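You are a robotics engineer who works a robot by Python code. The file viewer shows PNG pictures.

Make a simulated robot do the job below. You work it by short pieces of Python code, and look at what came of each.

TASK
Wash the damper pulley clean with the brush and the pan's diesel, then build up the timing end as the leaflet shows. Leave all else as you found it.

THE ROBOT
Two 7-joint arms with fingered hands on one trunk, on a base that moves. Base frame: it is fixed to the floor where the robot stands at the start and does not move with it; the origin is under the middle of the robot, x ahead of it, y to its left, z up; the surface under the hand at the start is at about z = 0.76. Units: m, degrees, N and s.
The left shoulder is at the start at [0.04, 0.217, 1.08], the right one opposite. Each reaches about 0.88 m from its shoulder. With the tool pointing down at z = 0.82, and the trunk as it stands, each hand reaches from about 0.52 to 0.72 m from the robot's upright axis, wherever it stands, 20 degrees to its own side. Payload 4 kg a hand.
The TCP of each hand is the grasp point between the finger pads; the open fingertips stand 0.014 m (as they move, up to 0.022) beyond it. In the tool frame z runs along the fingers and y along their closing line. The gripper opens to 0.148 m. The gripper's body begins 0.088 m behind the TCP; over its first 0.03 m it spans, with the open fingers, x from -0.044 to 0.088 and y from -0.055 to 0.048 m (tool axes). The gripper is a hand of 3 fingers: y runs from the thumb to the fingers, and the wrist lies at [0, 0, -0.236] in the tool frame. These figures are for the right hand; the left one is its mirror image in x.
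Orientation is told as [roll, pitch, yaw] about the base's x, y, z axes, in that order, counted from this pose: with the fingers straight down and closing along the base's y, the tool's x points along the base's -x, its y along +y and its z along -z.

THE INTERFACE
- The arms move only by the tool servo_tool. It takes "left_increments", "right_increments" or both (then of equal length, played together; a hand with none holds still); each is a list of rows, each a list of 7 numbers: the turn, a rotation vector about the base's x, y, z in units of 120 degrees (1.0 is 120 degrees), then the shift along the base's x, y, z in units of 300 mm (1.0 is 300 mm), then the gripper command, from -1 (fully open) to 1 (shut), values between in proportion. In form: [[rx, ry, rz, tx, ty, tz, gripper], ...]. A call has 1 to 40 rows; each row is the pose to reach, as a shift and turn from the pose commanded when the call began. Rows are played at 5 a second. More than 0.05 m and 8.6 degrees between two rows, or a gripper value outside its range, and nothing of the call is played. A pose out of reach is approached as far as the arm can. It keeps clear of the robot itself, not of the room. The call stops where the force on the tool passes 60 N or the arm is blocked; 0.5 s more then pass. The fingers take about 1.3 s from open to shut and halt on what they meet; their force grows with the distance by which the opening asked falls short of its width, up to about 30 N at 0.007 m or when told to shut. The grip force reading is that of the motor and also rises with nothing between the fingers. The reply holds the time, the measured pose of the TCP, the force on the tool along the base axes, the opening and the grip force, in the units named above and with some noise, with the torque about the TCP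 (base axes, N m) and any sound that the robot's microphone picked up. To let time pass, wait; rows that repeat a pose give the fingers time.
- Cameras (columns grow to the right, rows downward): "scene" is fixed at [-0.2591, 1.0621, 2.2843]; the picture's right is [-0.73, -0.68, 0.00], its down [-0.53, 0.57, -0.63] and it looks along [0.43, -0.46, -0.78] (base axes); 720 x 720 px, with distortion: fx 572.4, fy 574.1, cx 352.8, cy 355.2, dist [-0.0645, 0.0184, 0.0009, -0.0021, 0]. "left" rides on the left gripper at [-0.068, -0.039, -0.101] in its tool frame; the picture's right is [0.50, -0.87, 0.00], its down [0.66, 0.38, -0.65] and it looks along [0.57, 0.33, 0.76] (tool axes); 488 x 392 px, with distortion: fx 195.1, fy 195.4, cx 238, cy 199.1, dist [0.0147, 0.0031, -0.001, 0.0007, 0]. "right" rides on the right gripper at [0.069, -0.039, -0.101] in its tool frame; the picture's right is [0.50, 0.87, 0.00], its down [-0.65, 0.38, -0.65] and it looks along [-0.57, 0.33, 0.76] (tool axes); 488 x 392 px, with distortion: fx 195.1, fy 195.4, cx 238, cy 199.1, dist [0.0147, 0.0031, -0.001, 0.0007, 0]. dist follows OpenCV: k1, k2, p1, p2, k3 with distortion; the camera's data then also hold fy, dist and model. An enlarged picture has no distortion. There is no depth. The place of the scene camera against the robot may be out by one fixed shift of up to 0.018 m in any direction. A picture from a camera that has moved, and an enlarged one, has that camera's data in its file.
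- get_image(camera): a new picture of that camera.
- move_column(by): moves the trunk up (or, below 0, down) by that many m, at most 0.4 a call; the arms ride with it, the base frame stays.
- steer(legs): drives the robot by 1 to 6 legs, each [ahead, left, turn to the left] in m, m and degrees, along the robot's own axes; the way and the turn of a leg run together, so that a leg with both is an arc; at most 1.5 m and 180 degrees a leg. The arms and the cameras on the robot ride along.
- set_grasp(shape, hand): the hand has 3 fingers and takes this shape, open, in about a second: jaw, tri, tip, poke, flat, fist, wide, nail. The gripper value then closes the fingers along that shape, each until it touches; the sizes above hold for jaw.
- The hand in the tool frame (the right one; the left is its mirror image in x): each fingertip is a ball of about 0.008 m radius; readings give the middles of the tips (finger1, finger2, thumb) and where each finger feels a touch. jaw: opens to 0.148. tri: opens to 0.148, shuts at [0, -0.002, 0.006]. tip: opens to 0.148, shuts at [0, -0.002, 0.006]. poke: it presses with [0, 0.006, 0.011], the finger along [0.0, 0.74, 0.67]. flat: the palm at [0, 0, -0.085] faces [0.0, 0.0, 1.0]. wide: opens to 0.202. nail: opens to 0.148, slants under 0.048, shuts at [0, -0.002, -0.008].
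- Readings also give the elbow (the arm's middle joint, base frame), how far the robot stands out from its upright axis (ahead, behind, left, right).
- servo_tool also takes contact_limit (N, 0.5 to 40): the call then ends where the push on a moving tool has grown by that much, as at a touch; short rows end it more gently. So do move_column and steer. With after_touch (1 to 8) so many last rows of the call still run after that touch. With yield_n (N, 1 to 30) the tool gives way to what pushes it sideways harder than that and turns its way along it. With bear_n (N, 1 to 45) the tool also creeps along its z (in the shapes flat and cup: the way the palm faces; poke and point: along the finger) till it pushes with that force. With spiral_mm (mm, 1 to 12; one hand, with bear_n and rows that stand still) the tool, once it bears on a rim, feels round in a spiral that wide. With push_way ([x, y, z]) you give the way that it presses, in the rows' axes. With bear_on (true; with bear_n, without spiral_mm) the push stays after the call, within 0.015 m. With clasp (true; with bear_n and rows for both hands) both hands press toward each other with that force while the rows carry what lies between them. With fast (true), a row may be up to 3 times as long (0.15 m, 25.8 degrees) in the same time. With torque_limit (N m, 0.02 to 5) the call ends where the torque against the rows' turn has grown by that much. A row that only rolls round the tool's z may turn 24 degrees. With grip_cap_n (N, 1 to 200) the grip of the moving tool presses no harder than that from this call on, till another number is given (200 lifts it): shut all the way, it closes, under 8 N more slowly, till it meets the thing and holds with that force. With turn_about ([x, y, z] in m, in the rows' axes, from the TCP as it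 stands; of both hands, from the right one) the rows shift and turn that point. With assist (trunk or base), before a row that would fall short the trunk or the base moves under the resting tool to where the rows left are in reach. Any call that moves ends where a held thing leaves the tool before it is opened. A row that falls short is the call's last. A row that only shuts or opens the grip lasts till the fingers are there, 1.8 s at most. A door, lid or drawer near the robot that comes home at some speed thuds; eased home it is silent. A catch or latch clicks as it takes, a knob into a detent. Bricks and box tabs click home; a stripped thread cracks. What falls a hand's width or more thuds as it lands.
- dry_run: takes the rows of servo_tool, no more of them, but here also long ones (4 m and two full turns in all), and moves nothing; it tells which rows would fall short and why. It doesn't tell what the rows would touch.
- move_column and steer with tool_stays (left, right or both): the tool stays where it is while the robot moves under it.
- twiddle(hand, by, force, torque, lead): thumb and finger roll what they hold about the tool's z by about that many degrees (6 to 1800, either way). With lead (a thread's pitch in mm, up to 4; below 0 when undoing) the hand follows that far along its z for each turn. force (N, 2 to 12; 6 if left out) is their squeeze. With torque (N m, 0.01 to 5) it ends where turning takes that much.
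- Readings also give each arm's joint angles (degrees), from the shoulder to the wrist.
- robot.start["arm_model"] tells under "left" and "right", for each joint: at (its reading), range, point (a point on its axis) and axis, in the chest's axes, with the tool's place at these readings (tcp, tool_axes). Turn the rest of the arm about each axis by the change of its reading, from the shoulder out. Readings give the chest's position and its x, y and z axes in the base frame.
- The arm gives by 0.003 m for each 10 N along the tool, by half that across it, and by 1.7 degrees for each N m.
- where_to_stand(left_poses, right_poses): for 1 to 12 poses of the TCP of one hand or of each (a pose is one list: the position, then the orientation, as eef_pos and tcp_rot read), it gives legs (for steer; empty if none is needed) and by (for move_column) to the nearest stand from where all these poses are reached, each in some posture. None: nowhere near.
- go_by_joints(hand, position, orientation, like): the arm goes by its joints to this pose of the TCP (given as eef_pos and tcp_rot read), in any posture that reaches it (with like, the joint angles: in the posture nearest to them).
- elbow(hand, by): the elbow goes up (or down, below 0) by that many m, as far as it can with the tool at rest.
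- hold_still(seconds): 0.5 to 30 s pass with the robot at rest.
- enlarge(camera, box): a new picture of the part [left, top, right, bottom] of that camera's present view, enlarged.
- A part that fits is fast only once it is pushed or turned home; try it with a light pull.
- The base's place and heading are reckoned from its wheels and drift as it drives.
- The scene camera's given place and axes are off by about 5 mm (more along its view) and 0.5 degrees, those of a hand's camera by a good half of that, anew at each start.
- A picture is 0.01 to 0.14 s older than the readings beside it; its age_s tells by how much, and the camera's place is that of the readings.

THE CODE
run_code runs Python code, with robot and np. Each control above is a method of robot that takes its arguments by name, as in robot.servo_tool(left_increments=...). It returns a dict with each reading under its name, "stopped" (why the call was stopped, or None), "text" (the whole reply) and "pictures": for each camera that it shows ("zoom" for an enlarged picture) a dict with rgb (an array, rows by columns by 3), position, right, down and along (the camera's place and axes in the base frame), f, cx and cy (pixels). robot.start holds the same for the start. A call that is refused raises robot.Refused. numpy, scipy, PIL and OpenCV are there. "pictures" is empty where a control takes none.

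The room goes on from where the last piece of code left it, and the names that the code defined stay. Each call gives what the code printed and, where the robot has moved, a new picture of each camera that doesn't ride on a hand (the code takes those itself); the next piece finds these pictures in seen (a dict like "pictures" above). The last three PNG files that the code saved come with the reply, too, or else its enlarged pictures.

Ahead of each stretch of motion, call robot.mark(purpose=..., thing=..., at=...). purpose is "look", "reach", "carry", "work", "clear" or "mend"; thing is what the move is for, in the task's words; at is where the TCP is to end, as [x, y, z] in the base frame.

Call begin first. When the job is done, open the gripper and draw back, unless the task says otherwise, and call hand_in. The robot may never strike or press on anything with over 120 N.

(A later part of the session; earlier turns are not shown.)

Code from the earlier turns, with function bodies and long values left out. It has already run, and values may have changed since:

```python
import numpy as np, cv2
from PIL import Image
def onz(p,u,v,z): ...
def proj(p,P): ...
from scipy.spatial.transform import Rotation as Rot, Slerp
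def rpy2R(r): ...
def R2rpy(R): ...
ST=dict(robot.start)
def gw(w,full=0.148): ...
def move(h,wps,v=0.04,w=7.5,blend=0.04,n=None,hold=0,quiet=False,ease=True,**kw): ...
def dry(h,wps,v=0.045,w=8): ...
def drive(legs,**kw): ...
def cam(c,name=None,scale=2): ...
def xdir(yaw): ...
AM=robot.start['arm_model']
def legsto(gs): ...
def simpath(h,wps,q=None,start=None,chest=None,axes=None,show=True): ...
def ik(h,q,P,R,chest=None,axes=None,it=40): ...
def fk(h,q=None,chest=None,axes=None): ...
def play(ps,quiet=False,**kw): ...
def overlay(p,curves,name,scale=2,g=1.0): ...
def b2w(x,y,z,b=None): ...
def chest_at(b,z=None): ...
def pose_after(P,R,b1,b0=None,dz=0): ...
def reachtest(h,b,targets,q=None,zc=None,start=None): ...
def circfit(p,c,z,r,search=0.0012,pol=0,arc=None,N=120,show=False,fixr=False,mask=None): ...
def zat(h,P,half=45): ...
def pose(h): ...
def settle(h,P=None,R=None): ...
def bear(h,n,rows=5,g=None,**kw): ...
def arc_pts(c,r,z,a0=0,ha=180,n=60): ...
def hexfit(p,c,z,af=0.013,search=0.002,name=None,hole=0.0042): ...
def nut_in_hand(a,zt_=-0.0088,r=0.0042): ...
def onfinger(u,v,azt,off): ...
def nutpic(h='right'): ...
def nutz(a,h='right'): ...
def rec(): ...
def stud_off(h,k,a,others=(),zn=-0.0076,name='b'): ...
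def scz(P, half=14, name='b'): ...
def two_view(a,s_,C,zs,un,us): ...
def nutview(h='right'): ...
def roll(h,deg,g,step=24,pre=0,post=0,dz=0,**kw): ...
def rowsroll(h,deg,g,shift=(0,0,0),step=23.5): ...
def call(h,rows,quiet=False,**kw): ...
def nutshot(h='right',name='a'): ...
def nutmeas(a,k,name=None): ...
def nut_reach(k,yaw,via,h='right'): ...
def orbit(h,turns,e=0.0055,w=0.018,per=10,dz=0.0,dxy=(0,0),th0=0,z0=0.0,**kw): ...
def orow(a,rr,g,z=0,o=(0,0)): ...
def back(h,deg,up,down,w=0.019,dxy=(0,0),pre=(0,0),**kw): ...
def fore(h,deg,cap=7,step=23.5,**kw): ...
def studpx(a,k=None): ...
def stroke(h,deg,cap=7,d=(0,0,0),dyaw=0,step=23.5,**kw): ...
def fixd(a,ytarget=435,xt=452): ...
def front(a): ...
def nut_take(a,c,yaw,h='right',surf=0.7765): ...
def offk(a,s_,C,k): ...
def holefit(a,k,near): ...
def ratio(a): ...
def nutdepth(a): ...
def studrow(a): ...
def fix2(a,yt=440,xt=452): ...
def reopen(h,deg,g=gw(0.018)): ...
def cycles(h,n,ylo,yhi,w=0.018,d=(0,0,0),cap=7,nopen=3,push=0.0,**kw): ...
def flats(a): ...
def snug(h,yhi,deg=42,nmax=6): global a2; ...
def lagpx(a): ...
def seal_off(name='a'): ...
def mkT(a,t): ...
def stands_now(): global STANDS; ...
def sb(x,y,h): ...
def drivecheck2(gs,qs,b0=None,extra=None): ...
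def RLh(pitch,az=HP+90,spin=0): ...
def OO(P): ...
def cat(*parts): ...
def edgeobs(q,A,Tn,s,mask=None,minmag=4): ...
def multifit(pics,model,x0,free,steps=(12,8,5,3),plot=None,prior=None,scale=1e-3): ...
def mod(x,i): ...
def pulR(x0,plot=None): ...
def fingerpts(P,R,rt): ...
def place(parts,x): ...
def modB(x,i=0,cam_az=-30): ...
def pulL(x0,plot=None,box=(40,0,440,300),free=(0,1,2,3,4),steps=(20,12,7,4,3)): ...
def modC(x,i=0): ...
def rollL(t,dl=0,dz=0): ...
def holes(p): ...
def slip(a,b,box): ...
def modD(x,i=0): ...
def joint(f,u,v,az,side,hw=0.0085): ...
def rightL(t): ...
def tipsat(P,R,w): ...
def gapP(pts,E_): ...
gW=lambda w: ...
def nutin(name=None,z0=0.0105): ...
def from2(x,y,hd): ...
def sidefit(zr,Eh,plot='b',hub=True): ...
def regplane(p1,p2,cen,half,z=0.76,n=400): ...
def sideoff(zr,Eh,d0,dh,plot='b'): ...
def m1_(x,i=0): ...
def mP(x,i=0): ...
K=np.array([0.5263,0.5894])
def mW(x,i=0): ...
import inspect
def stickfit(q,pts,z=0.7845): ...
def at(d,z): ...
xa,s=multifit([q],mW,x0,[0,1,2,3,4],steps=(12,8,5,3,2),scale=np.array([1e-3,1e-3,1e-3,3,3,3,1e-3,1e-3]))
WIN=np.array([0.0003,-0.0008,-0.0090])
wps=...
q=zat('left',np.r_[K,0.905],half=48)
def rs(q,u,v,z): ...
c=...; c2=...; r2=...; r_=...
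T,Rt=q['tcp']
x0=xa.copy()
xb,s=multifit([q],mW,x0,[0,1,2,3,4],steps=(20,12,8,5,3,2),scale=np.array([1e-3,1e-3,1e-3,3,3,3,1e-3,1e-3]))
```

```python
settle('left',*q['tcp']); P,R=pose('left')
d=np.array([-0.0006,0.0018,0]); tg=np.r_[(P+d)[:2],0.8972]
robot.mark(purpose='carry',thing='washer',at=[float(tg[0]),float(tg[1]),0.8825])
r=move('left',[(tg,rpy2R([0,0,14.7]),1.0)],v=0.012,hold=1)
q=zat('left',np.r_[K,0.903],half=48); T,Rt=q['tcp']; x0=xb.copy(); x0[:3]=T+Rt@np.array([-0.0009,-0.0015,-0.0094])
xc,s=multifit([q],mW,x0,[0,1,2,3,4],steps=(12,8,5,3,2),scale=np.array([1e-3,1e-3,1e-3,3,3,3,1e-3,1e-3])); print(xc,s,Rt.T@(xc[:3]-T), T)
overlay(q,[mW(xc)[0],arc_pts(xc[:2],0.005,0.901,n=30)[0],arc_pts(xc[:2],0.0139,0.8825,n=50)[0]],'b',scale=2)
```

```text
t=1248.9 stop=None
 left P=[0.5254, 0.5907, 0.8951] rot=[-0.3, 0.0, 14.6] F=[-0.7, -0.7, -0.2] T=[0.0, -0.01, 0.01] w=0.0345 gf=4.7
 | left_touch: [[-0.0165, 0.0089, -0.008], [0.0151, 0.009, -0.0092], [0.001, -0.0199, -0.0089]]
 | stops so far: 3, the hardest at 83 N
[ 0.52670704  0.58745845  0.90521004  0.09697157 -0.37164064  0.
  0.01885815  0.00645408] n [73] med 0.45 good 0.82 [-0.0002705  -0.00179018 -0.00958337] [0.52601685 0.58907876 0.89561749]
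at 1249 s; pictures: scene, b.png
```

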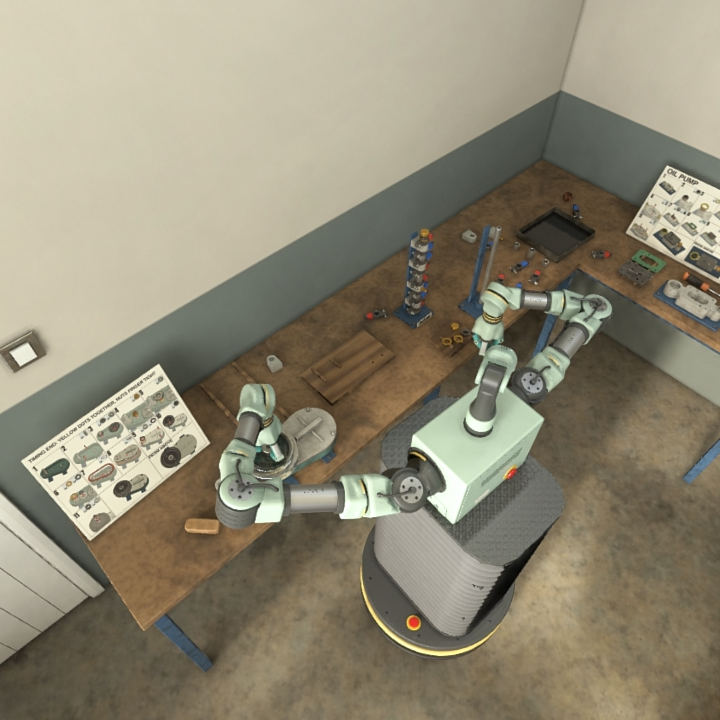

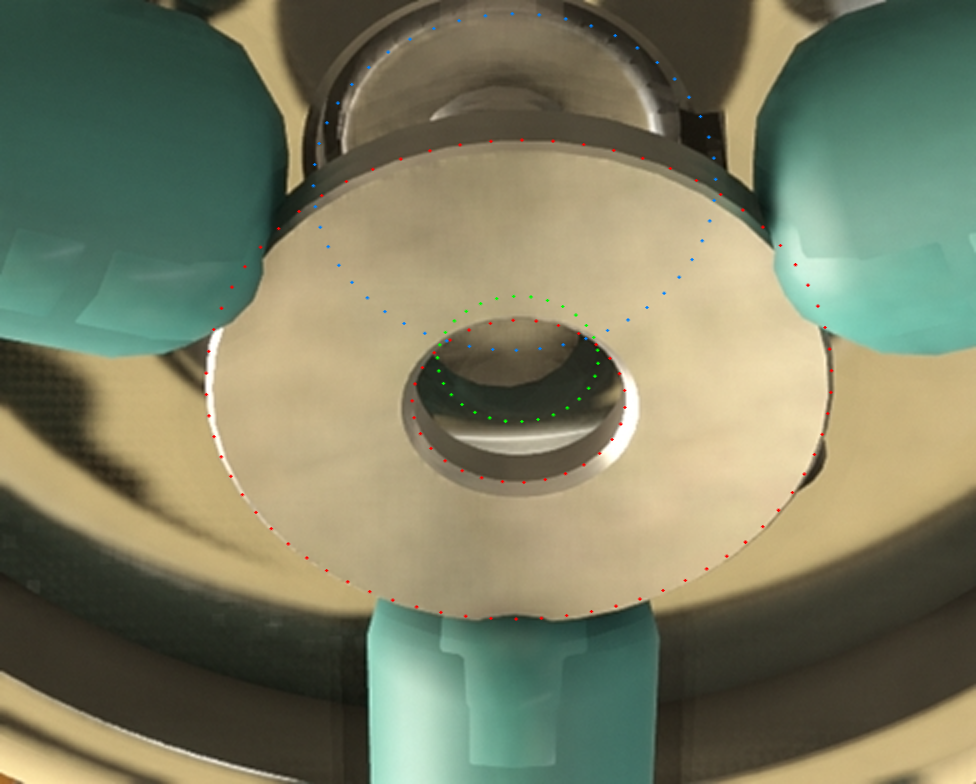

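```python
q=zat('left',np.r_[K,0.896],half=55); T,Rt=q['tcp']; x0=xb.copy(); x0[:3]=T+Rt@np.array([-0.0005,-0.0016,-0.0095]); x0[6]=0.019; x0[7]=0.0065
xc,s=multifit([q],mW,x0,[0,1,2,3,4],steps=(12,8,5,3,2),scale=np.array([1e-3,1e-3,1e-3,3,3,3,1e-3,1e-3])); print(xc,s,Rt.T@(xc[:3]-T), T)
caz=14.7-30
def mS(x,i=0): return cat(arc_pts(x[:2],0.005,x[2],caz+180,55,n=90),arc_pts(x[:2],0.014,x[2]-0.0185,caz,65,n=120))
for z0 in (0.897,0.899,0.901):
    y0=np.r_[xc[:2]+xdir(caz)[:2]*(z0-0.8975)*0.7+[0,0.0005],z0]
    y,s=multifit([q],mS,y0,[0,1,2],steps=(10,6,4,2)); print(y,s,(y-xc[:3])*1000)
overlay(q,[mW(xc)[0],mS(y)[0]],'b',scale=2)
```

```text
[ 0.52622095  0.58757806  0.90461439  0.0045588  -0.36255307  0.
  0.019       0.0065    ] n [74] med 0.29 good 0.91 [ 0.00017034 -0.00154865 -0.00898948] [0.52601685 0.58907876 0.89561749]
[0.52530479 0.58873717 0.8953711 ] n [70] med 0.25 good 0.84 [-0.91615823  1.15911294 -9.24328767]
[0.5253043  0.58874551 0.89537139] n [70] med 0.26 good 0.84 [-0.91665183  1.16744941 -9.24299824]
[0.52528557 0.58875125 0.89534759] n [70] med 0.29 good 0.87 [-0.9353834   1.17318869 -9.26679761]
at 1249 s; pictures: b.png
```

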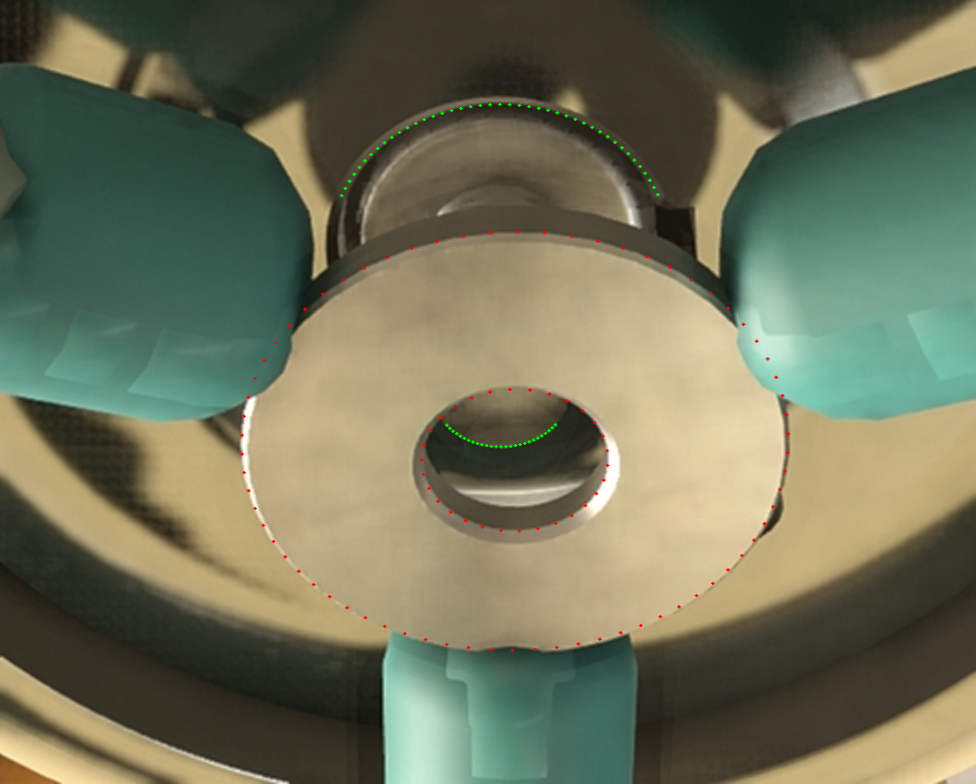

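```python
settle('left',*q['tcp']); P,R=pose('left'); z0=P[2]
d=0.0009*np.array([0.264,0.965,0])
ps=[(P+d,R,1.0)]*2; r=play({'left':ps},quiet=True)
r=bear('left',2.5,rows=9)
print(z0-pose('left')[0][2])
q=zat('left',np.r_[K,0.89],half=60); print(q['tcp'][0])
Image.fromarray(cv2.resize(np.asarray(q['rgb']),None,fx=2,fy=2,interpolation=cv2.INTER_CUBIC)).save('b.png')
```

```text
t=1251.9 stop=None
 left P=[0.5253, 0.5908, 0.8871] rot=[-0.3, 0.0, 14.6] F=[-0.7, -1.3, -0.5] T=[0.04, -0.03, -0.02] w=0.0315 gf=3.0
 | left_mean force: [0.18, -0.29, 0.1]
 | left_touch: [-, [0.0139, 0.0083, -0.0097], [0.0002, -0.0189, -0.0098]]
 | stops so far: 3, the hardest at 83 N
0.008517486105540373
[0.52585888 0.59118587 0.88952785]
at 1252 s; pictures: scene, b.png
```

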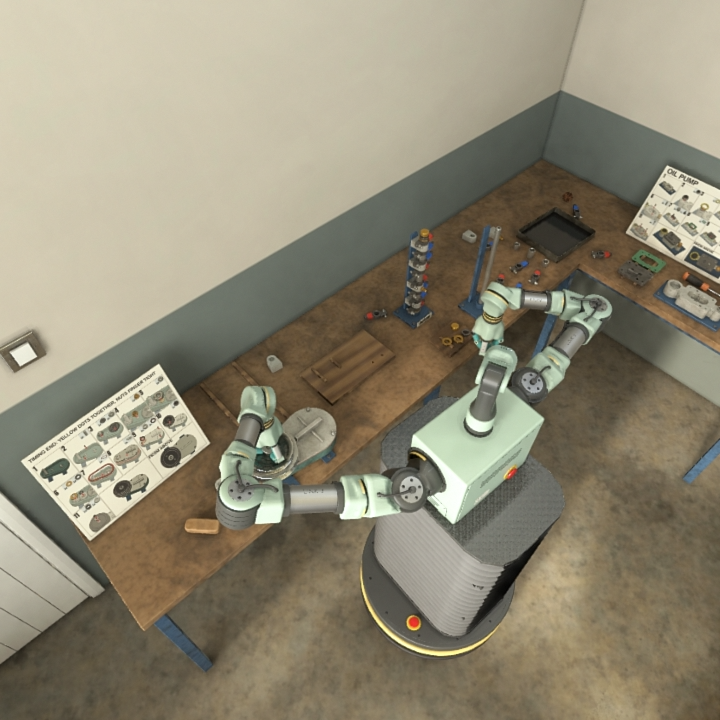

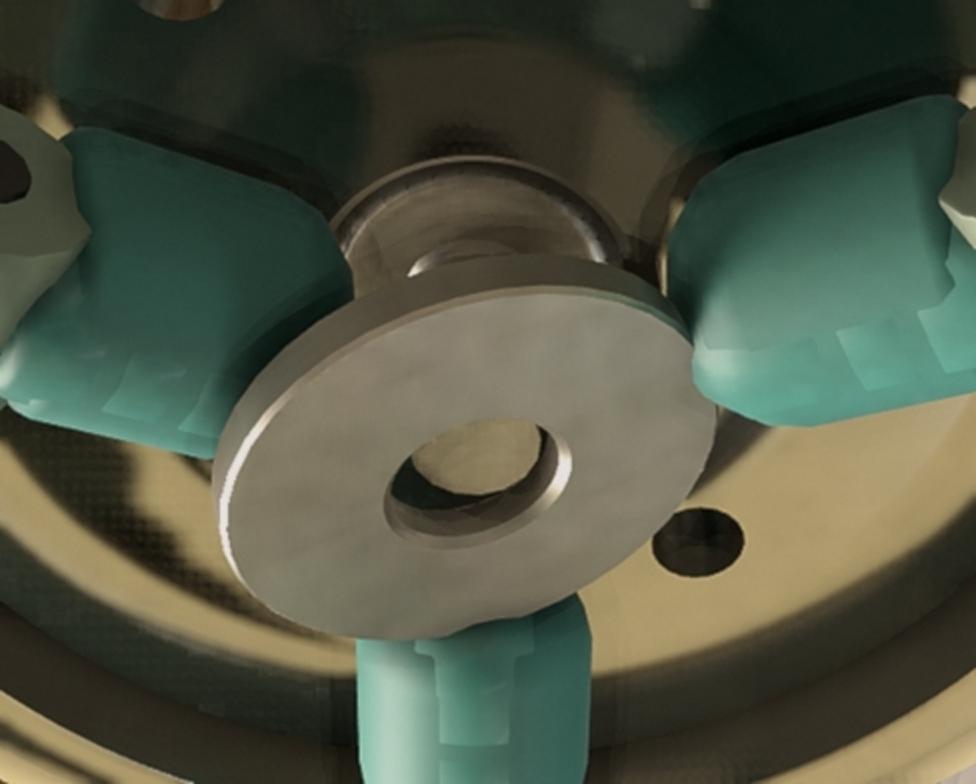

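```python
print(ST['left_fingertips'])
q=zat('left',np.r_[K,0.895],half=55); T,Rt=q['tcp']
Image.fromarray(cv2.resize(np.asarray(q['rgb']),None,fx=2,fy=2,interpolation=cv2.INTER_CUBIC)).save('a.png')
best=[]
for rx,ry in [(-20,-20),(-10,-20),(-20,-10),(-25,-25),(20,-10)]:
    x0=xc.copy(); x0[:3]=T+[0,0,0.0135]; x0[3:5]=[rx,ry]
    for dd in [(0,0),(-0.002,0),(-0.002,0.002),(0,0.002)]:
        x1=x0.copy(); x1[:2]+=dd
        xd,s=multifit([q],mW,x1,[0,1,2,3,4],steps=(20,12,8,5,3,2),scale=np.array([1e-3,1e-3,1e-3,3,3,3,1e-3,1e-3])); best.append((float(s.split()[-1])*float(s.split('[')[1].split(']')[0]),xd,s))
best.sort(key=lambda b:-b[0]); 
for b in best[:3]: print(b[1],b[2])
xd=best[0][1]; print(T)
overlay(q,[mW(xd)[0]],'b',scale=2)
```

```text
[[-0.017, 0.0101, -0.0104], [0.0198, 0.0115, -0.0093], [0.0004, -0.0251, -0.0081]]
[ 5.27851667e-01  5.90078557e-01  9.02524644e-01  1.31862960e+01
 -1.33681313e+01  0.00000000e+00  1.90000000e-02  6.50000000e-03] n [79] med 0.38 good 0.84
[ 5.27938860e-01  5.90074439e-01  9.02622937e-01  1.32119217e+01
 -1.35071255e+01  0.00000000e+00  1.90000000e-02  6.50000000e-03] n [79] med 0.47 good 0.82
[ 5.27391480e-01  5.90144928e-01  9.01877019e-01  1.28024073e+01
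 -1.30568866e+01  0.00000000e+00  1.90000000e-02  6.50000000e-03] n [79] med 0.57 good 0.77
[0.52585888 0.59118587 0.88952785]
at 1252 s; pictures: a.png, b.png
```

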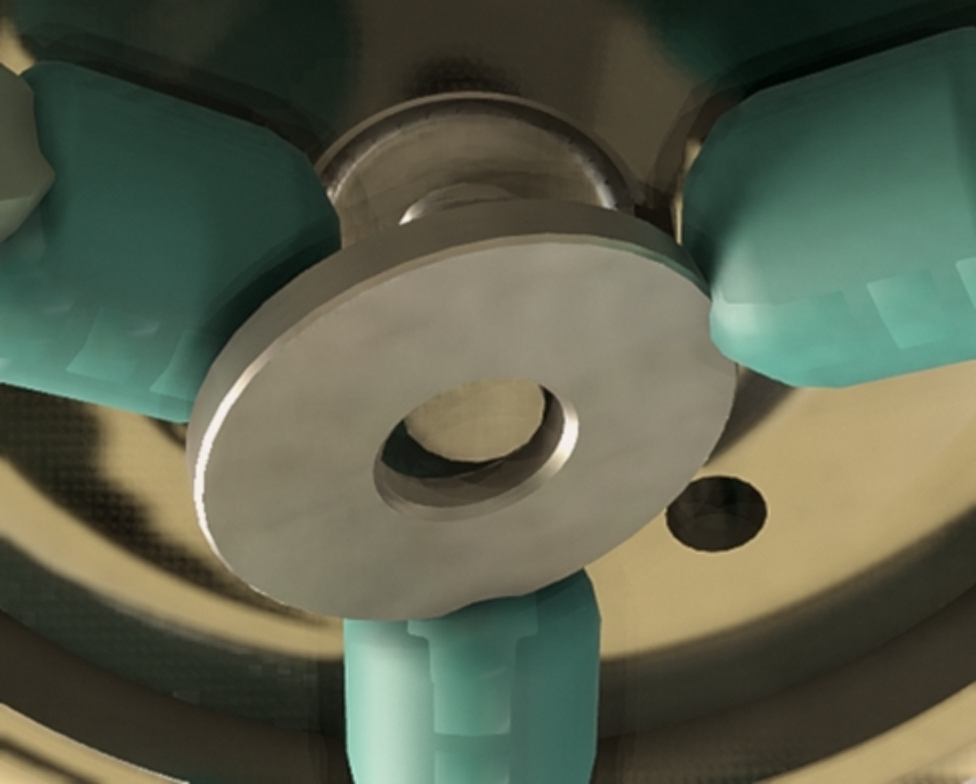

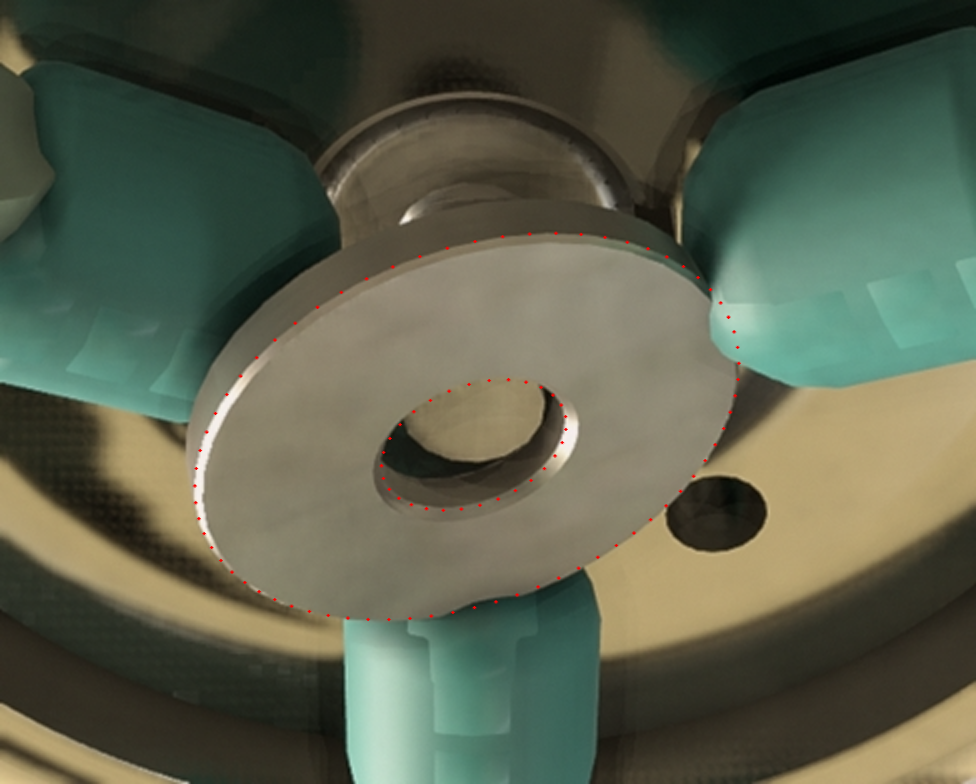

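```python
Rg=Rot.from_euler('xyz',xd[3:6],degrees=True).as_matrix(); nW=Rg[:,2]; print(nW)
for z in (0.897,0.898,0.899,0.900,0.901):
    c,r_,g=circfit(q,rs(q,473,405,z),z,0.005,search=0.0006,arc=(caz+180,80),N=240)
    # outer chamfer edge at its top point in the picture
    e=rs(q,478,91,z-0.0185); dcam=np.linalg.norm(e[:2]-c[:2])
    print(z,c,round(r_,5),g,'chamfer r',round(dcam,5),' stud top in washer frame',np.round(Rg.T@(c-xd[:3])*1000,2))
```

```text
[-0.22511068 -0.228118    0.94725253]
0.897 [0.52688102 0.59049153 0.897     ] 0.00507 0.99 chamfer r 0.01458  stud top in washer frame [-2.22 -0.77 -5.11]
0.898 [0.52768118 0.59027587 0.898     ] 0.00502 0.99 chamfer r 0.0143  stud top in washer frame [-1.21 -0.8  -4.29]
0.899 [0.52847128 0.59006373 0.899     ] 0.00497 0.99 chamfer r 0.01404  stud top in washer frame [-0.21 -0.83 -3.47]
0.9 [0.52926547 0.58985379 0.9       ] 0.00491 0.98 chamfer r 0.01378  stud top in washer frame [ 0.79 -0.85 -2.66]
0.901 [0.53007019 0.58964186 0.901     ] 0.00487 0.99 chamfer r 0.01351  stud top in washer frame [ 1.81 -0.88 -1.84]
at 1252 s; pictures: none, as the robot has not moved
```

```python
settle('left',*q['tcp']); P,R=pose('left')
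robot.mark(purpose='mend',thing='washer',at=[float(v) for v in P+[0.002,-0.0008,-0.001]])
A=P+[0,-0.0007,-0.0012]
ps=[(A,R,1.0)]*2+[(A+[0.001,0,0],R,gw(0.036)),(A+[0.002,0,0],R,gw(0.036)),(A+[0.002,0,0],R,gw(0.043)),(A+[0.002,0,0],R,gw(0.043))]
r=play({'left':ps}); print(r['left_fingertips'])
q=zat('left',np.r_[K,0.89],half=60); print(q['tcp'][0])
Image.fromarray(cv2.resize(np.asarray(q['rgb']),None,fx=2,fy=2,interpolation=cv2.INTER_CUBIC)).save('b.png')
```

```text
t=1253.7 stop=None
 left P=[0.5265, 0.5922, 0.8873] rot=[-0.3, 0.0, 14.7] F=[0.6, 0.3, 0.8] T=[0.0, 0.01, -0.02] w=0.0424 gf=0.0
 | left_mean force: [0.09, 0.34, 0.11]
 | stops so far: 3, the hardest at 83 N
[[-0.0256, 0.0137, -0.0087], [0.0245, 0.0139, -0.009], [0.0002, -0.0294, -0.0076]]
[0.52673903 0.59054666 0.88717455]
at 1254 s; pictures: scene, b.png
```

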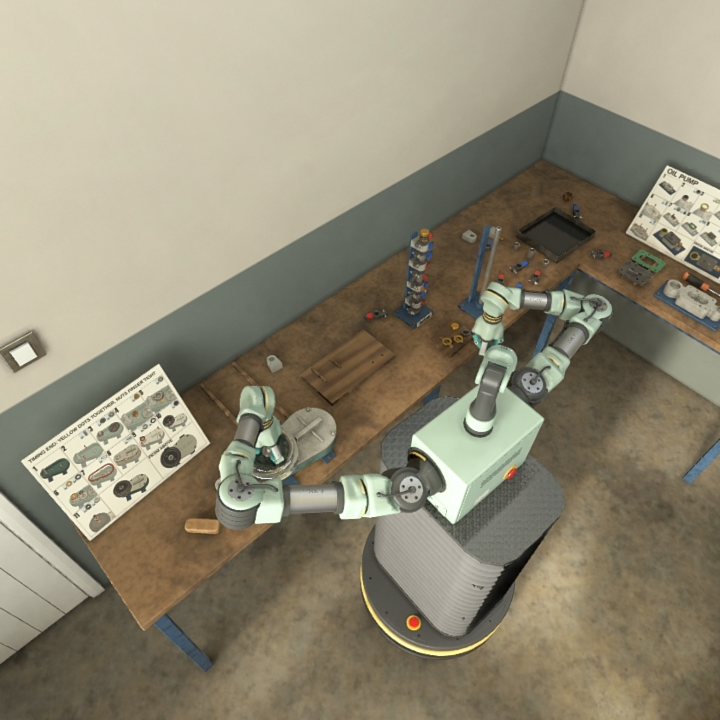

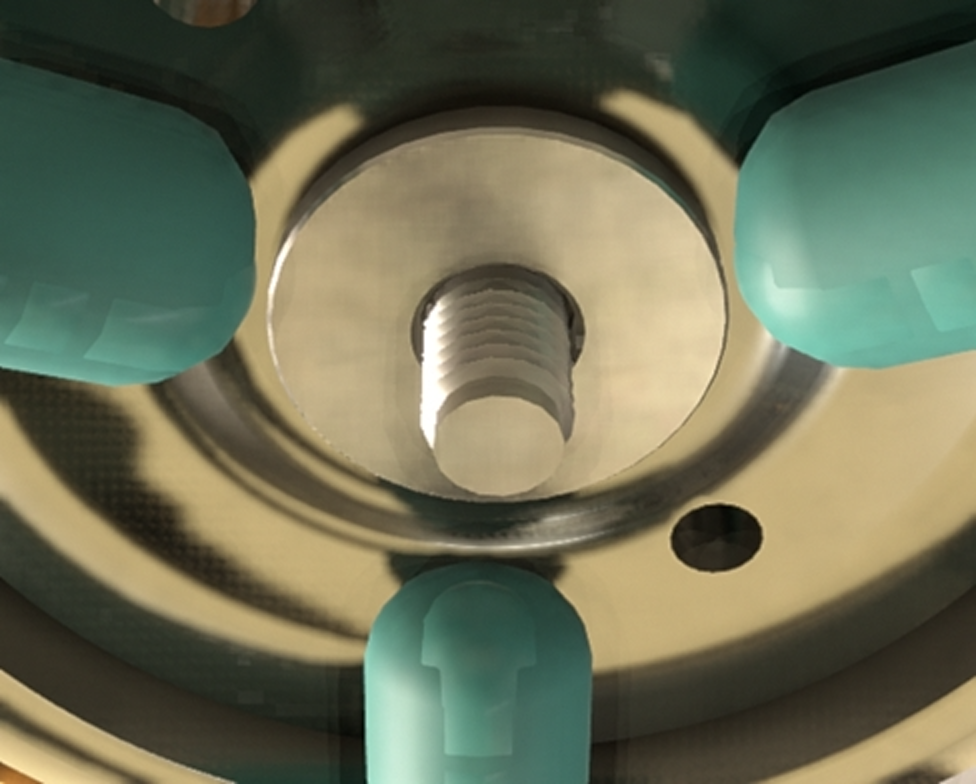

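```python
q=zat('left',np.r_[K,0.892],half=42); T,Rt=q['tcp']
x0=xc.copy(); x0[:3]=[0.5285,0.5895,0.883]; x0[3:5]=0
def mW3(x,i=0): return place([arc_pts([0,0],0.019,0,caz+90,50,n=120),arc_pts([0,0],0.019,0,caz-90,50,n=120),arc_pts([0,0],0.019,0,caz,35,n=120),arc_pts([0,0],0.019,0,caz+180,35,n=120)],x)
res=[]
for z in (0.881,0.883,0.885):
    x0[:3]=onz(q,*np.ravel(proj(q,np.array([0.5283,0.5895,0.8835]))),z)
    xe,s=multifit([q],mW3,x0,[0,1,2,3,4],steps=(20,12,8,5,3,2),scale=np.array([1e-3,1e-3,1e-3,3,3,3,1e-3,1e-3])); print(xe,s)
for z in (0.897,0.898,0.899,0.900):
    c,r_,g=circfit(q,onz(q,*np.ravel(proj(q,np.r_[xe[:2],0.8985])),z),z,0.005,search=0.001); print(z,c,r_,g)
overlay(q,[mW3(xe)[0],arc_pts(c,r_,c[2],n=30)[0]],'b',scale=2); print(T)
```

```text
[ 0.53069055  0.58888476  0.88812899 -3.06694766 -2.72740436  0.
  0.019       0.0065    ] n [81] med 0.40 good 0.88
[ 0.53072311  0.58888721  0.88815425 -3.16527937 -2.72258562  0.
  0.019       0.0065    ] n [81] med 0.43 good 0.88
[ 0.53069494  0.58889103  0.88812201 -3.08362926 -2.66873694  0.
  0.019       0.0065    ] n [81] med 0.42 good 0.89
0.897 [0.5289663  0.58812137 0.897     ] 0.0057791574692701905 0.57
0.898 [0.52976047 0.58792745 0.898     ] 0.005717700212006637 0.57
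0.899 [0.53056052 0.58773019 0.899     ] 0.005654824686646685 0.57
0.9 [0.53136891 0.58753727 0.9       ] 0.0055904715956678315 0.57
[0.52673903 0.59054666 0.88717455]
at 1254 s; pictures: b.png
```

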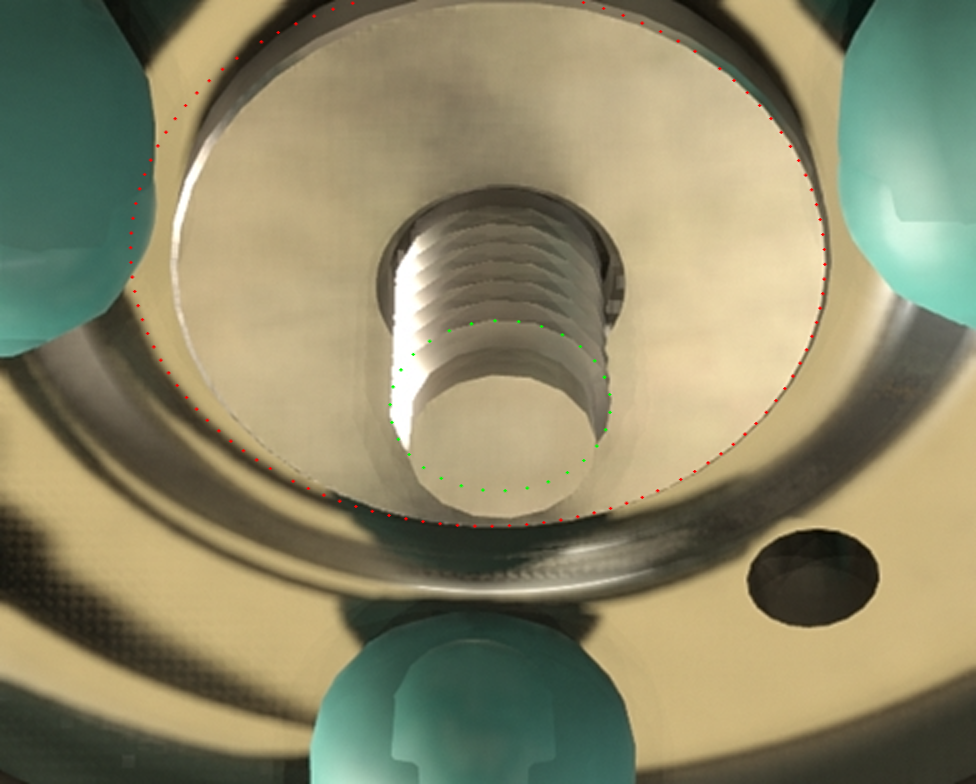

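```python
for z in (0.881,0.882,0.883,0.884):
    a=rs(q,172,255,z); b=rs(q,829,255,z); c_=rs(q,502,526,z); print(z,'washer r',np.linalg.norm(a-b)/2,(a+b)/2)
for z in (0.897,0.898,0.899,0.900):
    c,r_,g=circfit(q,rs(q,503,446,z),z,0.005,search=0.0004); print(z,c,r_,g)
x0=xc.copy(); x0[:3]=rs(q,502,280,0.883); x0[3:5]=0
xe,s=multifit([q],mW3,x0,[0,1,2,3,4],steps=(5,3,2),scale=np.array([1e-3,1e-3,1e-3,3,3,3,1e-3,1e-3])); print(xe,s)
overlay(q,[mW3(xe)[0],arc_pts(c,r_,c[2],n=30)[0]],'b',scale=2)
```

```text
0.881 washer r 0.019153543074791866 [0.52726121 0.58821961 0.881     ]
0.882 washer r 0.018976031090780825 [0.52795944 0.58805354 0.882     ]
0.883 washer r 0.018798519106769787 [0.52865767 0.58788746 0.883     ]
0.884 washer r 0.018621007122758746 [0.5293559  0.58772138 0.884     ]
0.897 [0.52627555 0.5887558  0.897     ] 0.004975849543623561 0.91
0.898 [0.5271091  0.58855461 0.898     ] 0.004923624286428117 0.91
0.899 [0.52794021 0.5883569  0.899     ] 0.004869556349775739 0.91
0.9 [0.5287697  0.58815625 0.9       ] 0.004815003923797249 0.91
[ 0.52596436  0.58885856  0.88193543 -0.43897518  0.62812281  0.
  0.019       0.0065    ] n [95] med 0.21 good 0.88
at 1254 s; pictures: b.png
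```

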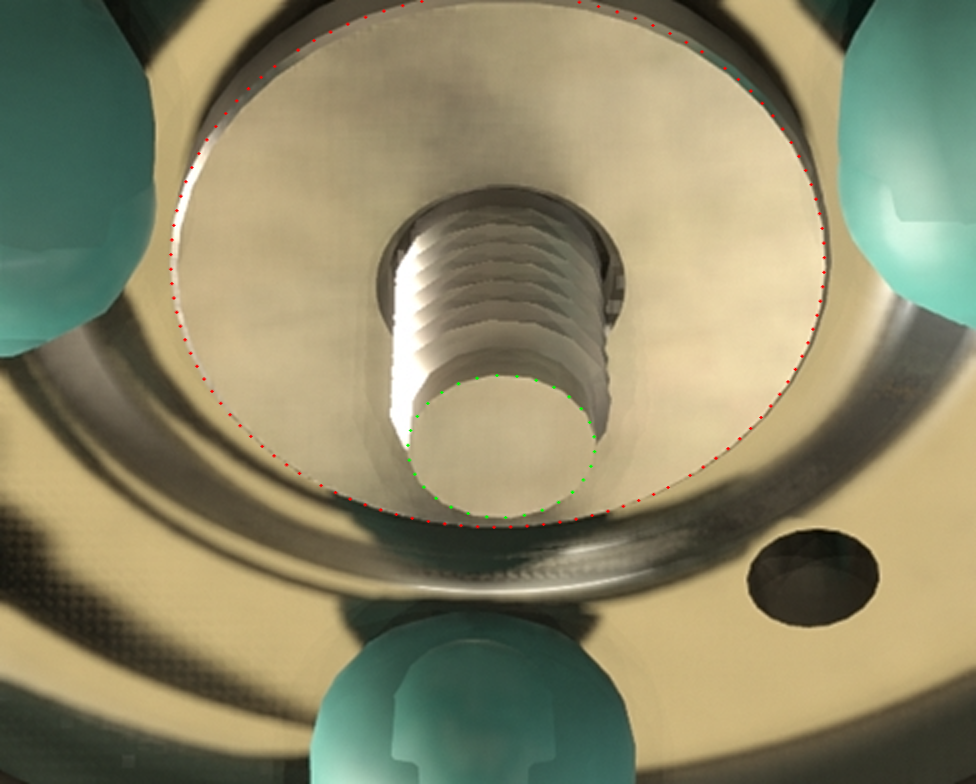

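```python
settle('left',*q['tcp']); P,R=pose('left'); Kq=np.array([0.5261,0.5888])
robot.mark(purpose='work',thing='washer',at=[float(Kq[0]),float(Kq[1]),0.882])
ps=[(np.r_[Kq,0.887],R,gw(0.030)),(np.r_[Kq,0.886],R,gw(0.021)),(np.r_[Kq,0.884],R,gw(0.021))]
r=play({'left':ps},quiet=True)
r=bear('left',14,rows=6)
q2=zat('left',np.r_[K,0.892],half=42); print(q2['tcp'][0],r['left_fingertips'])
Image.fromarray(cv2.resize(np.asarray(q2['rgb']),None,fx=2,fy=2,interpolation=cv2.INTER_CUBIC)).save('b.png')
```

```text
t=1256.7 stop=None
 left P=[0.5269, 0.589, 0.885] rot=[-0.2, -0.3, 14.6] F=[0.2, 0.8, 16.5] T=[-0.02, -0.02, 0.0] w=0.0203 gf=0.1
 | left_mean force: [0.2, 0.74, 13.2]
 | left_touch: [[-0.0129, 0.0083, -0.0004], [0.0143, 0.0078, -0.0006], [0.0001, -0.0162, -0.0008]]
 | stops so far: 3, the hardest at 83 N
[0.52709017 0.58843367 0.88690613] [[-0.0147, 0.0076, -0.0098], [0.0167, 0.0084, -0.0092], [0.0002, -0.0171, -0.008]]
at 1257 s; pictures: scene, b.png
```

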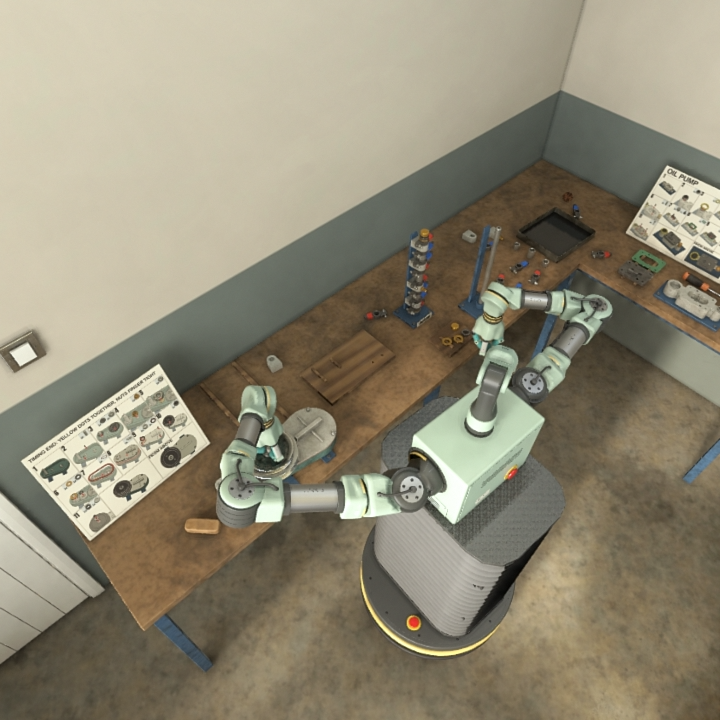

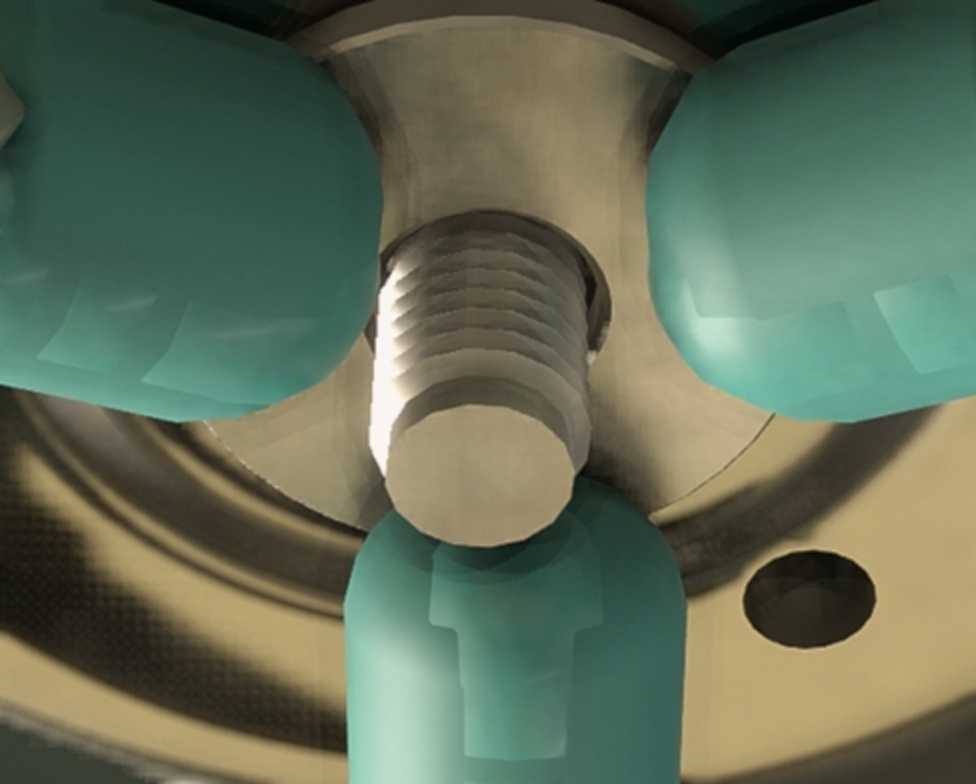

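```python
T=q2['tcp'][0]
for dz in (0.013,0.015,0.017):
    c,r_,g=circfit(q2,rs(q2,481,476,T[2]+dz),T[2]+dz,0.005,search=0.0004); print(dz,c-T,r_,g)
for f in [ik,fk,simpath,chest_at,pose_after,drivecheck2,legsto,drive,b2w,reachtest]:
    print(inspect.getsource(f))
print(ST['right_joint angles'],ST['left_joint angles'])
print([ (j['range']) for j in robot.start['arm_model']['right']['joints']] if 'joints' in robot.start['arm_model']['right'] else robot.start['arm_model']['right'])
print({k:v for k,v in ST.items() if k not in ('pictures','text')})
```

```text
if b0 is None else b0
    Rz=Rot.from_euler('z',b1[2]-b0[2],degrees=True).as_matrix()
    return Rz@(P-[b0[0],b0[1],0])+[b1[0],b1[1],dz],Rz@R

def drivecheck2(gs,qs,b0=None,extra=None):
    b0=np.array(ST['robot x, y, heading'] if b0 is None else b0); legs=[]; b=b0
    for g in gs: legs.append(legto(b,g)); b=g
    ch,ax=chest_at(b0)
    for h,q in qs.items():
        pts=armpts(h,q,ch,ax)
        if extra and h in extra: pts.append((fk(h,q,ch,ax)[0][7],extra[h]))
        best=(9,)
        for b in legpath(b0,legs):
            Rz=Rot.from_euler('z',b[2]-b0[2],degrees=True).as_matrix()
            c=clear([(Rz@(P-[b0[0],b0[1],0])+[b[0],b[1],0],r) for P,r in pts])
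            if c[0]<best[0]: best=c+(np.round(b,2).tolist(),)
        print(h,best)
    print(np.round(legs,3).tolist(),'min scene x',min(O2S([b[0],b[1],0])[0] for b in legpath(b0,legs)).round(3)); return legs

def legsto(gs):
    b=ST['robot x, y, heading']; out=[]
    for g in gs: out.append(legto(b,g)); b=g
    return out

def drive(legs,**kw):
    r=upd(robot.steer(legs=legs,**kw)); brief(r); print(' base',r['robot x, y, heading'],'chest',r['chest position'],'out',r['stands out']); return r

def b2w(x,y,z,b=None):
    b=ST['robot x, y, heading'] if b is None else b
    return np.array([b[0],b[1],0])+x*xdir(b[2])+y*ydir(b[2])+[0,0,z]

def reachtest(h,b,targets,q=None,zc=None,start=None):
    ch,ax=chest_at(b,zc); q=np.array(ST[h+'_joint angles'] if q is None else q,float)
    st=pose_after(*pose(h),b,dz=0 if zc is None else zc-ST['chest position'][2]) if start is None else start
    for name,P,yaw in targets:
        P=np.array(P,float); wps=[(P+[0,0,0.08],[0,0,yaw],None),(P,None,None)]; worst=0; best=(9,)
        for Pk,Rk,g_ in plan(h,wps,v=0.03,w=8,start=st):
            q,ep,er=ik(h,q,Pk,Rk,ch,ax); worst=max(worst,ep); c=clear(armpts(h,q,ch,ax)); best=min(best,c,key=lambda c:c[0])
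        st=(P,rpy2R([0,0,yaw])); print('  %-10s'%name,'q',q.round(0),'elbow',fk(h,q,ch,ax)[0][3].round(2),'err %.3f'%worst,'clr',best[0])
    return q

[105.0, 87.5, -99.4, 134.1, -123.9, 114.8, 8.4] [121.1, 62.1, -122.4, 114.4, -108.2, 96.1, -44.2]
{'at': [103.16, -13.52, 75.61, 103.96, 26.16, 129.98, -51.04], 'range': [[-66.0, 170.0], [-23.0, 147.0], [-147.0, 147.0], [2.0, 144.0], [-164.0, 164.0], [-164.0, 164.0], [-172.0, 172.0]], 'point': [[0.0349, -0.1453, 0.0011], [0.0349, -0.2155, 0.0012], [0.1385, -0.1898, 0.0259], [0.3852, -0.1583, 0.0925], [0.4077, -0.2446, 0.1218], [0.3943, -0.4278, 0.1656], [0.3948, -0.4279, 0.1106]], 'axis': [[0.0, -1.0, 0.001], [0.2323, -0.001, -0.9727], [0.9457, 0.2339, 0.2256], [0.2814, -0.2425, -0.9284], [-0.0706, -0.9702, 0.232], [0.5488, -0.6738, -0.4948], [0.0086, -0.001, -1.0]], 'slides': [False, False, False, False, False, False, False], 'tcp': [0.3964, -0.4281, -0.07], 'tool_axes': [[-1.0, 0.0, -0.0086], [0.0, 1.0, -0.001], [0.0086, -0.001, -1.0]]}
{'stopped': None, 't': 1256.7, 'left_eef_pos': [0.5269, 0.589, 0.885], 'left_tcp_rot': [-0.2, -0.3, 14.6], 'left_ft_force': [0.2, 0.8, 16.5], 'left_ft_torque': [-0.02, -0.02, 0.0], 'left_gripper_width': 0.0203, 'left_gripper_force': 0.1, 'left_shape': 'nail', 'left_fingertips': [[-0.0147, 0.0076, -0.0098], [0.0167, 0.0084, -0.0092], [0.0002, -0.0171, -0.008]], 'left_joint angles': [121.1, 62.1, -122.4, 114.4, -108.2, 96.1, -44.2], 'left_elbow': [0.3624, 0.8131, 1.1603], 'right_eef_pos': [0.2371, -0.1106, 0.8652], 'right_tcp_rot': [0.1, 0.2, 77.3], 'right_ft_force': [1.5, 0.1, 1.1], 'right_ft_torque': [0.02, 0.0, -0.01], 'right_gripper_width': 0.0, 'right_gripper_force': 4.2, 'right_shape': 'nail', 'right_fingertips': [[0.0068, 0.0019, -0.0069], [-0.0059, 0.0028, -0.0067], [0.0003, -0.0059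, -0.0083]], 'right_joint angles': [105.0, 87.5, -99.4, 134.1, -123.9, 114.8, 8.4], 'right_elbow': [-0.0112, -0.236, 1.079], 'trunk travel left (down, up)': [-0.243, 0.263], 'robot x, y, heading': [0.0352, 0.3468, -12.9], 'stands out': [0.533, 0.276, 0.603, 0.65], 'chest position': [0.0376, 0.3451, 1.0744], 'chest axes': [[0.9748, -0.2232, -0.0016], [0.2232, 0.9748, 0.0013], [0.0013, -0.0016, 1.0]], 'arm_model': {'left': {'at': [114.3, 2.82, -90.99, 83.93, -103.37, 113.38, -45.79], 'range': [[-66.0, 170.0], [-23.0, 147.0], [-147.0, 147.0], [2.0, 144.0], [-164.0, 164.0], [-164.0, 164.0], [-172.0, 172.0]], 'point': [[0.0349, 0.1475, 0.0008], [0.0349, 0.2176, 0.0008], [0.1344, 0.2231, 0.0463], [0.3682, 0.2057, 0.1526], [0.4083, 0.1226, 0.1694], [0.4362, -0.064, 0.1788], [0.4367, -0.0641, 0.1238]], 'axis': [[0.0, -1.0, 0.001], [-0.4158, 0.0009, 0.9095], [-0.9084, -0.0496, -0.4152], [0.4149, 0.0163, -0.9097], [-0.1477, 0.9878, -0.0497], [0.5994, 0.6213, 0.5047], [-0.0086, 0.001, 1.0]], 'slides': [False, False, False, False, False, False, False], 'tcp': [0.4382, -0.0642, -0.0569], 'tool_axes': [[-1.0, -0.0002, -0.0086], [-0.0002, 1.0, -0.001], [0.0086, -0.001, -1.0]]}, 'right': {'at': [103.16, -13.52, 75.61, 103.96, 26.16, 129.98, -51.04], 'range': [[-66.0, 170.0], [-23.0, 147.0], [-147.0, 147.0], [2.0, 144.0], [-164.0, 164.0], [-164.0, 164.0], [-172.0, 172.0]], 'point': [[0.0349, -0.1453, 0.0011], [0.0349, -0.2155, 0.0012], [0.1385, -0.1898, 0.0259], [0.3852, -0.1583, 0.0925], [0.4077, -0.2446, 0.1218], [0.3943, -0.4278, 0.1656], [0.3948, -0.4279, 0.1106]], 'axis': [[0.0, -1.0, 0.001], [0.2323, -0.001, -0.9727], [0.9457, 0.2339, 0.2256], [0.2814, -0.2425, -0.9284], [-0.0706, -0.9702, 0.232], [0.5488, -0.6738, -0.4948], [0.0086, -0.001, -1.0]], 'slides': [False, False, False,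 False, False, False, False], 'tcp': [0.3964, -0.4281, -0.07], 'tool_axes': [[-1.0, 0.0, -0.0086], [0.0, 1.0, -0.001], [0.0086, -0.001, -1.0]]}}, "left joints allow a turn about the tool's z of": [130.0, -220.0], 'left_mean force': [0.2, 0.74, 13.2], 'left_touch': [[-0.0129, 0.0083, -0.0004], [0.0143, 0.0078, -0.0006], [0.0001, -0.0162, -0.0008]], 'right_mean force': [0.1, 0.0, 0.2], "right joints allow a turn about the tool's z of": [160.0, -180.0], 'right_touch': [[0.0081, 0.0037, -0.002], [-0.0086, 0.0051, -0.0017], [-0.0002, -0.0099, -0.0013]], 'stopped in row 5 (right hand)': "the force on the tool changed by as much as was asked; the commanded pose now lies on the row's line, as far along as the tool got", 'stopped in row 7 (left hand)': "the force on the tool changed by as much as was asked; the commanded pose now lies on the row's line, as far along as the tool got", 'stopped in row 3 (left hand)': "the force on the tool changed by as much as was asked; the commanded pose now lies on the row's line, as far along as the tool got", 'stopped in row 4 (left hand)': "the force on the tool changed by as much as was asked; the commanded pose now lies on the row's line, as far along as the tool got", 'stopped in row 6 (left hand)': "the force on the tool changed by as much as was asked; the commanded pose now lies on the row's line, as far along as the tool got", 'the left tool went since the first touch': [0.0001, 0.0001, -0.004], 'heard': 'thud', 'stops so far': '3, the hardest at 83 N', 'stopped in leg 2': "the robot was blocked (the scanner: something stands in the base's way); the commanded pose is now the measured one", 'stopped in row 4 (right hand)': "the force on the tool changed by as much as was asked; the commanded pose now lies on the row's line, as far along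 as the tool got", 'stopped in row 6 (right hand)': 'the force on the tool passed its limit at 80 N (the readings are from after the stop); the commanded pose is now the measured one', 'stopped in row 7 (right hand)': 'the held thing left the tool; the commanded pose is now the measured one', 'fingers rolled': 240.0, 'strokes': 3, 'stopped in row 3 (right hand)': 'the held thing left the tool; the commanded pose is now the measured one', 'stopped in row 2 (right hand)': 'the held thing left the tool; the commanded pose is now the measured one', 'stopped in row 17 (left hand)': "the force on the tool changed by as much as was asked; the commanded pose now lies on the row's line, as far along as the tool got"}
at 1257 s; pictures: none, as the robot has not moved
```

```python
T=q2['tcp'][0]
for dz in (0.013,0.015,0.017):
    c,r_,g=circfit(q2,rs(q2,481,476,T[2]+dz),T[2]+dz,0.005,search=0.0004); print(dz,c-T,r_,g)
```

```text
0.013 [1.37711312e-05 1.23068090e-03 1.30000000e-02] 0.004952108456167035 0.94
0.015 [0.00171749 0.00073452 0.015     ] 0.004838670211234765 0.95
0.017 [0.00341898 0.00023589 0.017     ] 0.004729122903783942 0.95
at 1257 s; pictures: none, as the robot has not moved
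```

```python
rng=np.random.default_rng(1); lim=np.array(AM['right']['range'])
ch,ax=chest_at([0,0,0],0.831)
def sols(P,yaw,N=60):
    out=[]
    for k in range(N):
        q0=rng.uniform(lim[:,0],lim[:,1]); q0[0]=rng.uniform(-40,50); q0[1]=rng.uniform(0,40); q0[3]=rng.uniform(30,60)
        q_,ep,er=ik('right',q0,np.array(P,float),rpy2R([0,0,yaw]),ch,ax,it=80)
        if ep<0.001 and er<0.3:
            el=fk('right',q_,ch,ax)[0][3]; out.append((q_,el,np.minimum(q_-lim[:,0],lim[:,1]-q_).min()))
    return out
for P in [(0.06,-0.38,0.0),(0.14,-0.36,0)]:
    print(P)
    o=sols(P,80,80); o.sort(key=lambda s:(np.sign(s[0][5]),s[0][2]))
    for s in o[::2]:
        if s[2]>8: print('  ',s[0].round(0),s[1].round(2),round(s[2]))
```

```text
(0.06, -0.38, 0.0)
   [  16.   29. -135.   44.  -31.  -16.   -3.] [ 0.11 -0.38  0.51] 12
   [  14.   31. -126.   44.  -26.  -14.  -18.] [ 0.1  -0.38  0.51] 21
   [   9.   33. -112.   44.  -12.  -12.  -44.] [ 0.08 -0.39  0.51] 35
   [   7.   34. -104.   44.   -2.  -11.  -62.] [ 0.07 -0.4   0.51] 42
   [   6.   34. -101.   44.    2.  -11.  -67.] [ 0.06 -0.4   0.51] 42
   [  3.  34. -92.  44.  14. -11. -86.] [ 0.05 -0.4   0.51] 42
   [  1.  34. -87.  44.  21. -12. -97.] [ 0.04 -0.4   0.51] 42
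   [ -13.   29.  -41.   44.   45.  -23. -155.] [-0.01 -0.37  0.5 ] 17
   [ -14.   26.  -32.   44.   45.  -25. -161.] [-0.02 -0.36  0.5 ] 11
   [-16.   9.  21.  44.  36. -40. 161.] [-0.04 -0.28  0.48] 11
   [-11.   1.  48.  44.  26. -45. 143.] [-0.01 -0.25  0.47] 24
   [ -3.  -3.  74.  44.  16. -47. 126.] [ 0.02 -0.23  0.47] 20
   [ -1.  -3.  81.  44.  13. -47. 122.] [ 0.03 -0.22  0.47] 20
   [  5.  -3.  99.  44.   5. -47. 109.] [ 0.07 -0.22  0.47] 20
   [ 12.  -1. 120.  44.  -5. -44.  94.] [ 0.1  -0.24  0.47] 22
   [ -17.   20.  -12.   44. -153.   32.  -13.] [-0.04 -0.34  0.49] 11
   [  12.   -1.  122.   44.  151.   44. -111.] [ 0.1  -0.24  0.47] 13
   [  14.    1.  128.   44.  149.   43. -115.] [ 0.11 -0.24  0.47] 15
(0.14, -0.36, 0)
   [  23.   26. -138.   42.  -11.   -9.  -24.] [ 0.15 -0.36  0.51] 9
   [  23.   27. -136.   42.   -7.   -8.  -28.] [ 0.15 -0.36  0.51] 11
   [  21.   28. -128.   42.   10.   -8.  -52.] [ 0.14 -0.37  0.51] 19
   [  20.   28. -126.   42.   14.   -9.  -59.] [ 0.14 -0.37  0.51] 21
   [  12.   31.  -96.   42.   46.  -15. -113.] [ 0.1  -0.38  0.51] 40
   [   6.   31.  -79.   42.   50.  -20. -128.] [ 0.08 -0.38  0.51] 40
   [  -0.   29.  -57.   42.   50.  -26. -144.] [ 0.05 -0.37  0.5 ] 28
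   [  -4.   26.  -40.   42.   47.  -31. -154.] [ 0.03 -0.36  0.49] 18
   [ -4.   1.  44.  42.  17. -47. 155.] [ 0.04 -0.24  0.47] 17
   [  0.  -2.  59.  42.  10. -47. 145.] [ 0.05 -0.23  0.47] 21
   [  5.  -4.  75.  42.   2. -46. 134.] [ 0.08 -0.22  0.47] 19
   [ 15.  -4. 106.  42. -12. -42. 114.] [ 0.12 -0.22  0.48] 19
   [  16.   31. -109.   42. -148.   12.   79.] [ 0.12 -0.38  0.51] 16
   [  14.   31. -103.   42. -144.   13.   69.] [ 0.11 -0.38  0.51] 20
   [  13.   31.  -99.   42. -142.   14.   63.] [ 0.1  -0.38  0.51] 22
   [  12.   31.  -97.   42. -141.   15.   60.] [ 0.1  -0.38  0.51] 23
   [  -2.   28.  -49.   42. -146.   29.   17.] [ 0.04 -0.36  0.5 ] 18
   [  -6.   24.  -35.   42. -151.   33.    6.] [ 0.03 -0.35  0.49] 13
   [  8.  -5.  86.  42. 154.  45. -76.] [ 0.09 -0.22  0.47] 10
   [  23.    1.  135.   42.  136.   35. -106.] [ 0.16 -0.24  0.49] 12
at 1257 s; pictures: none, as the robot has not moved
```

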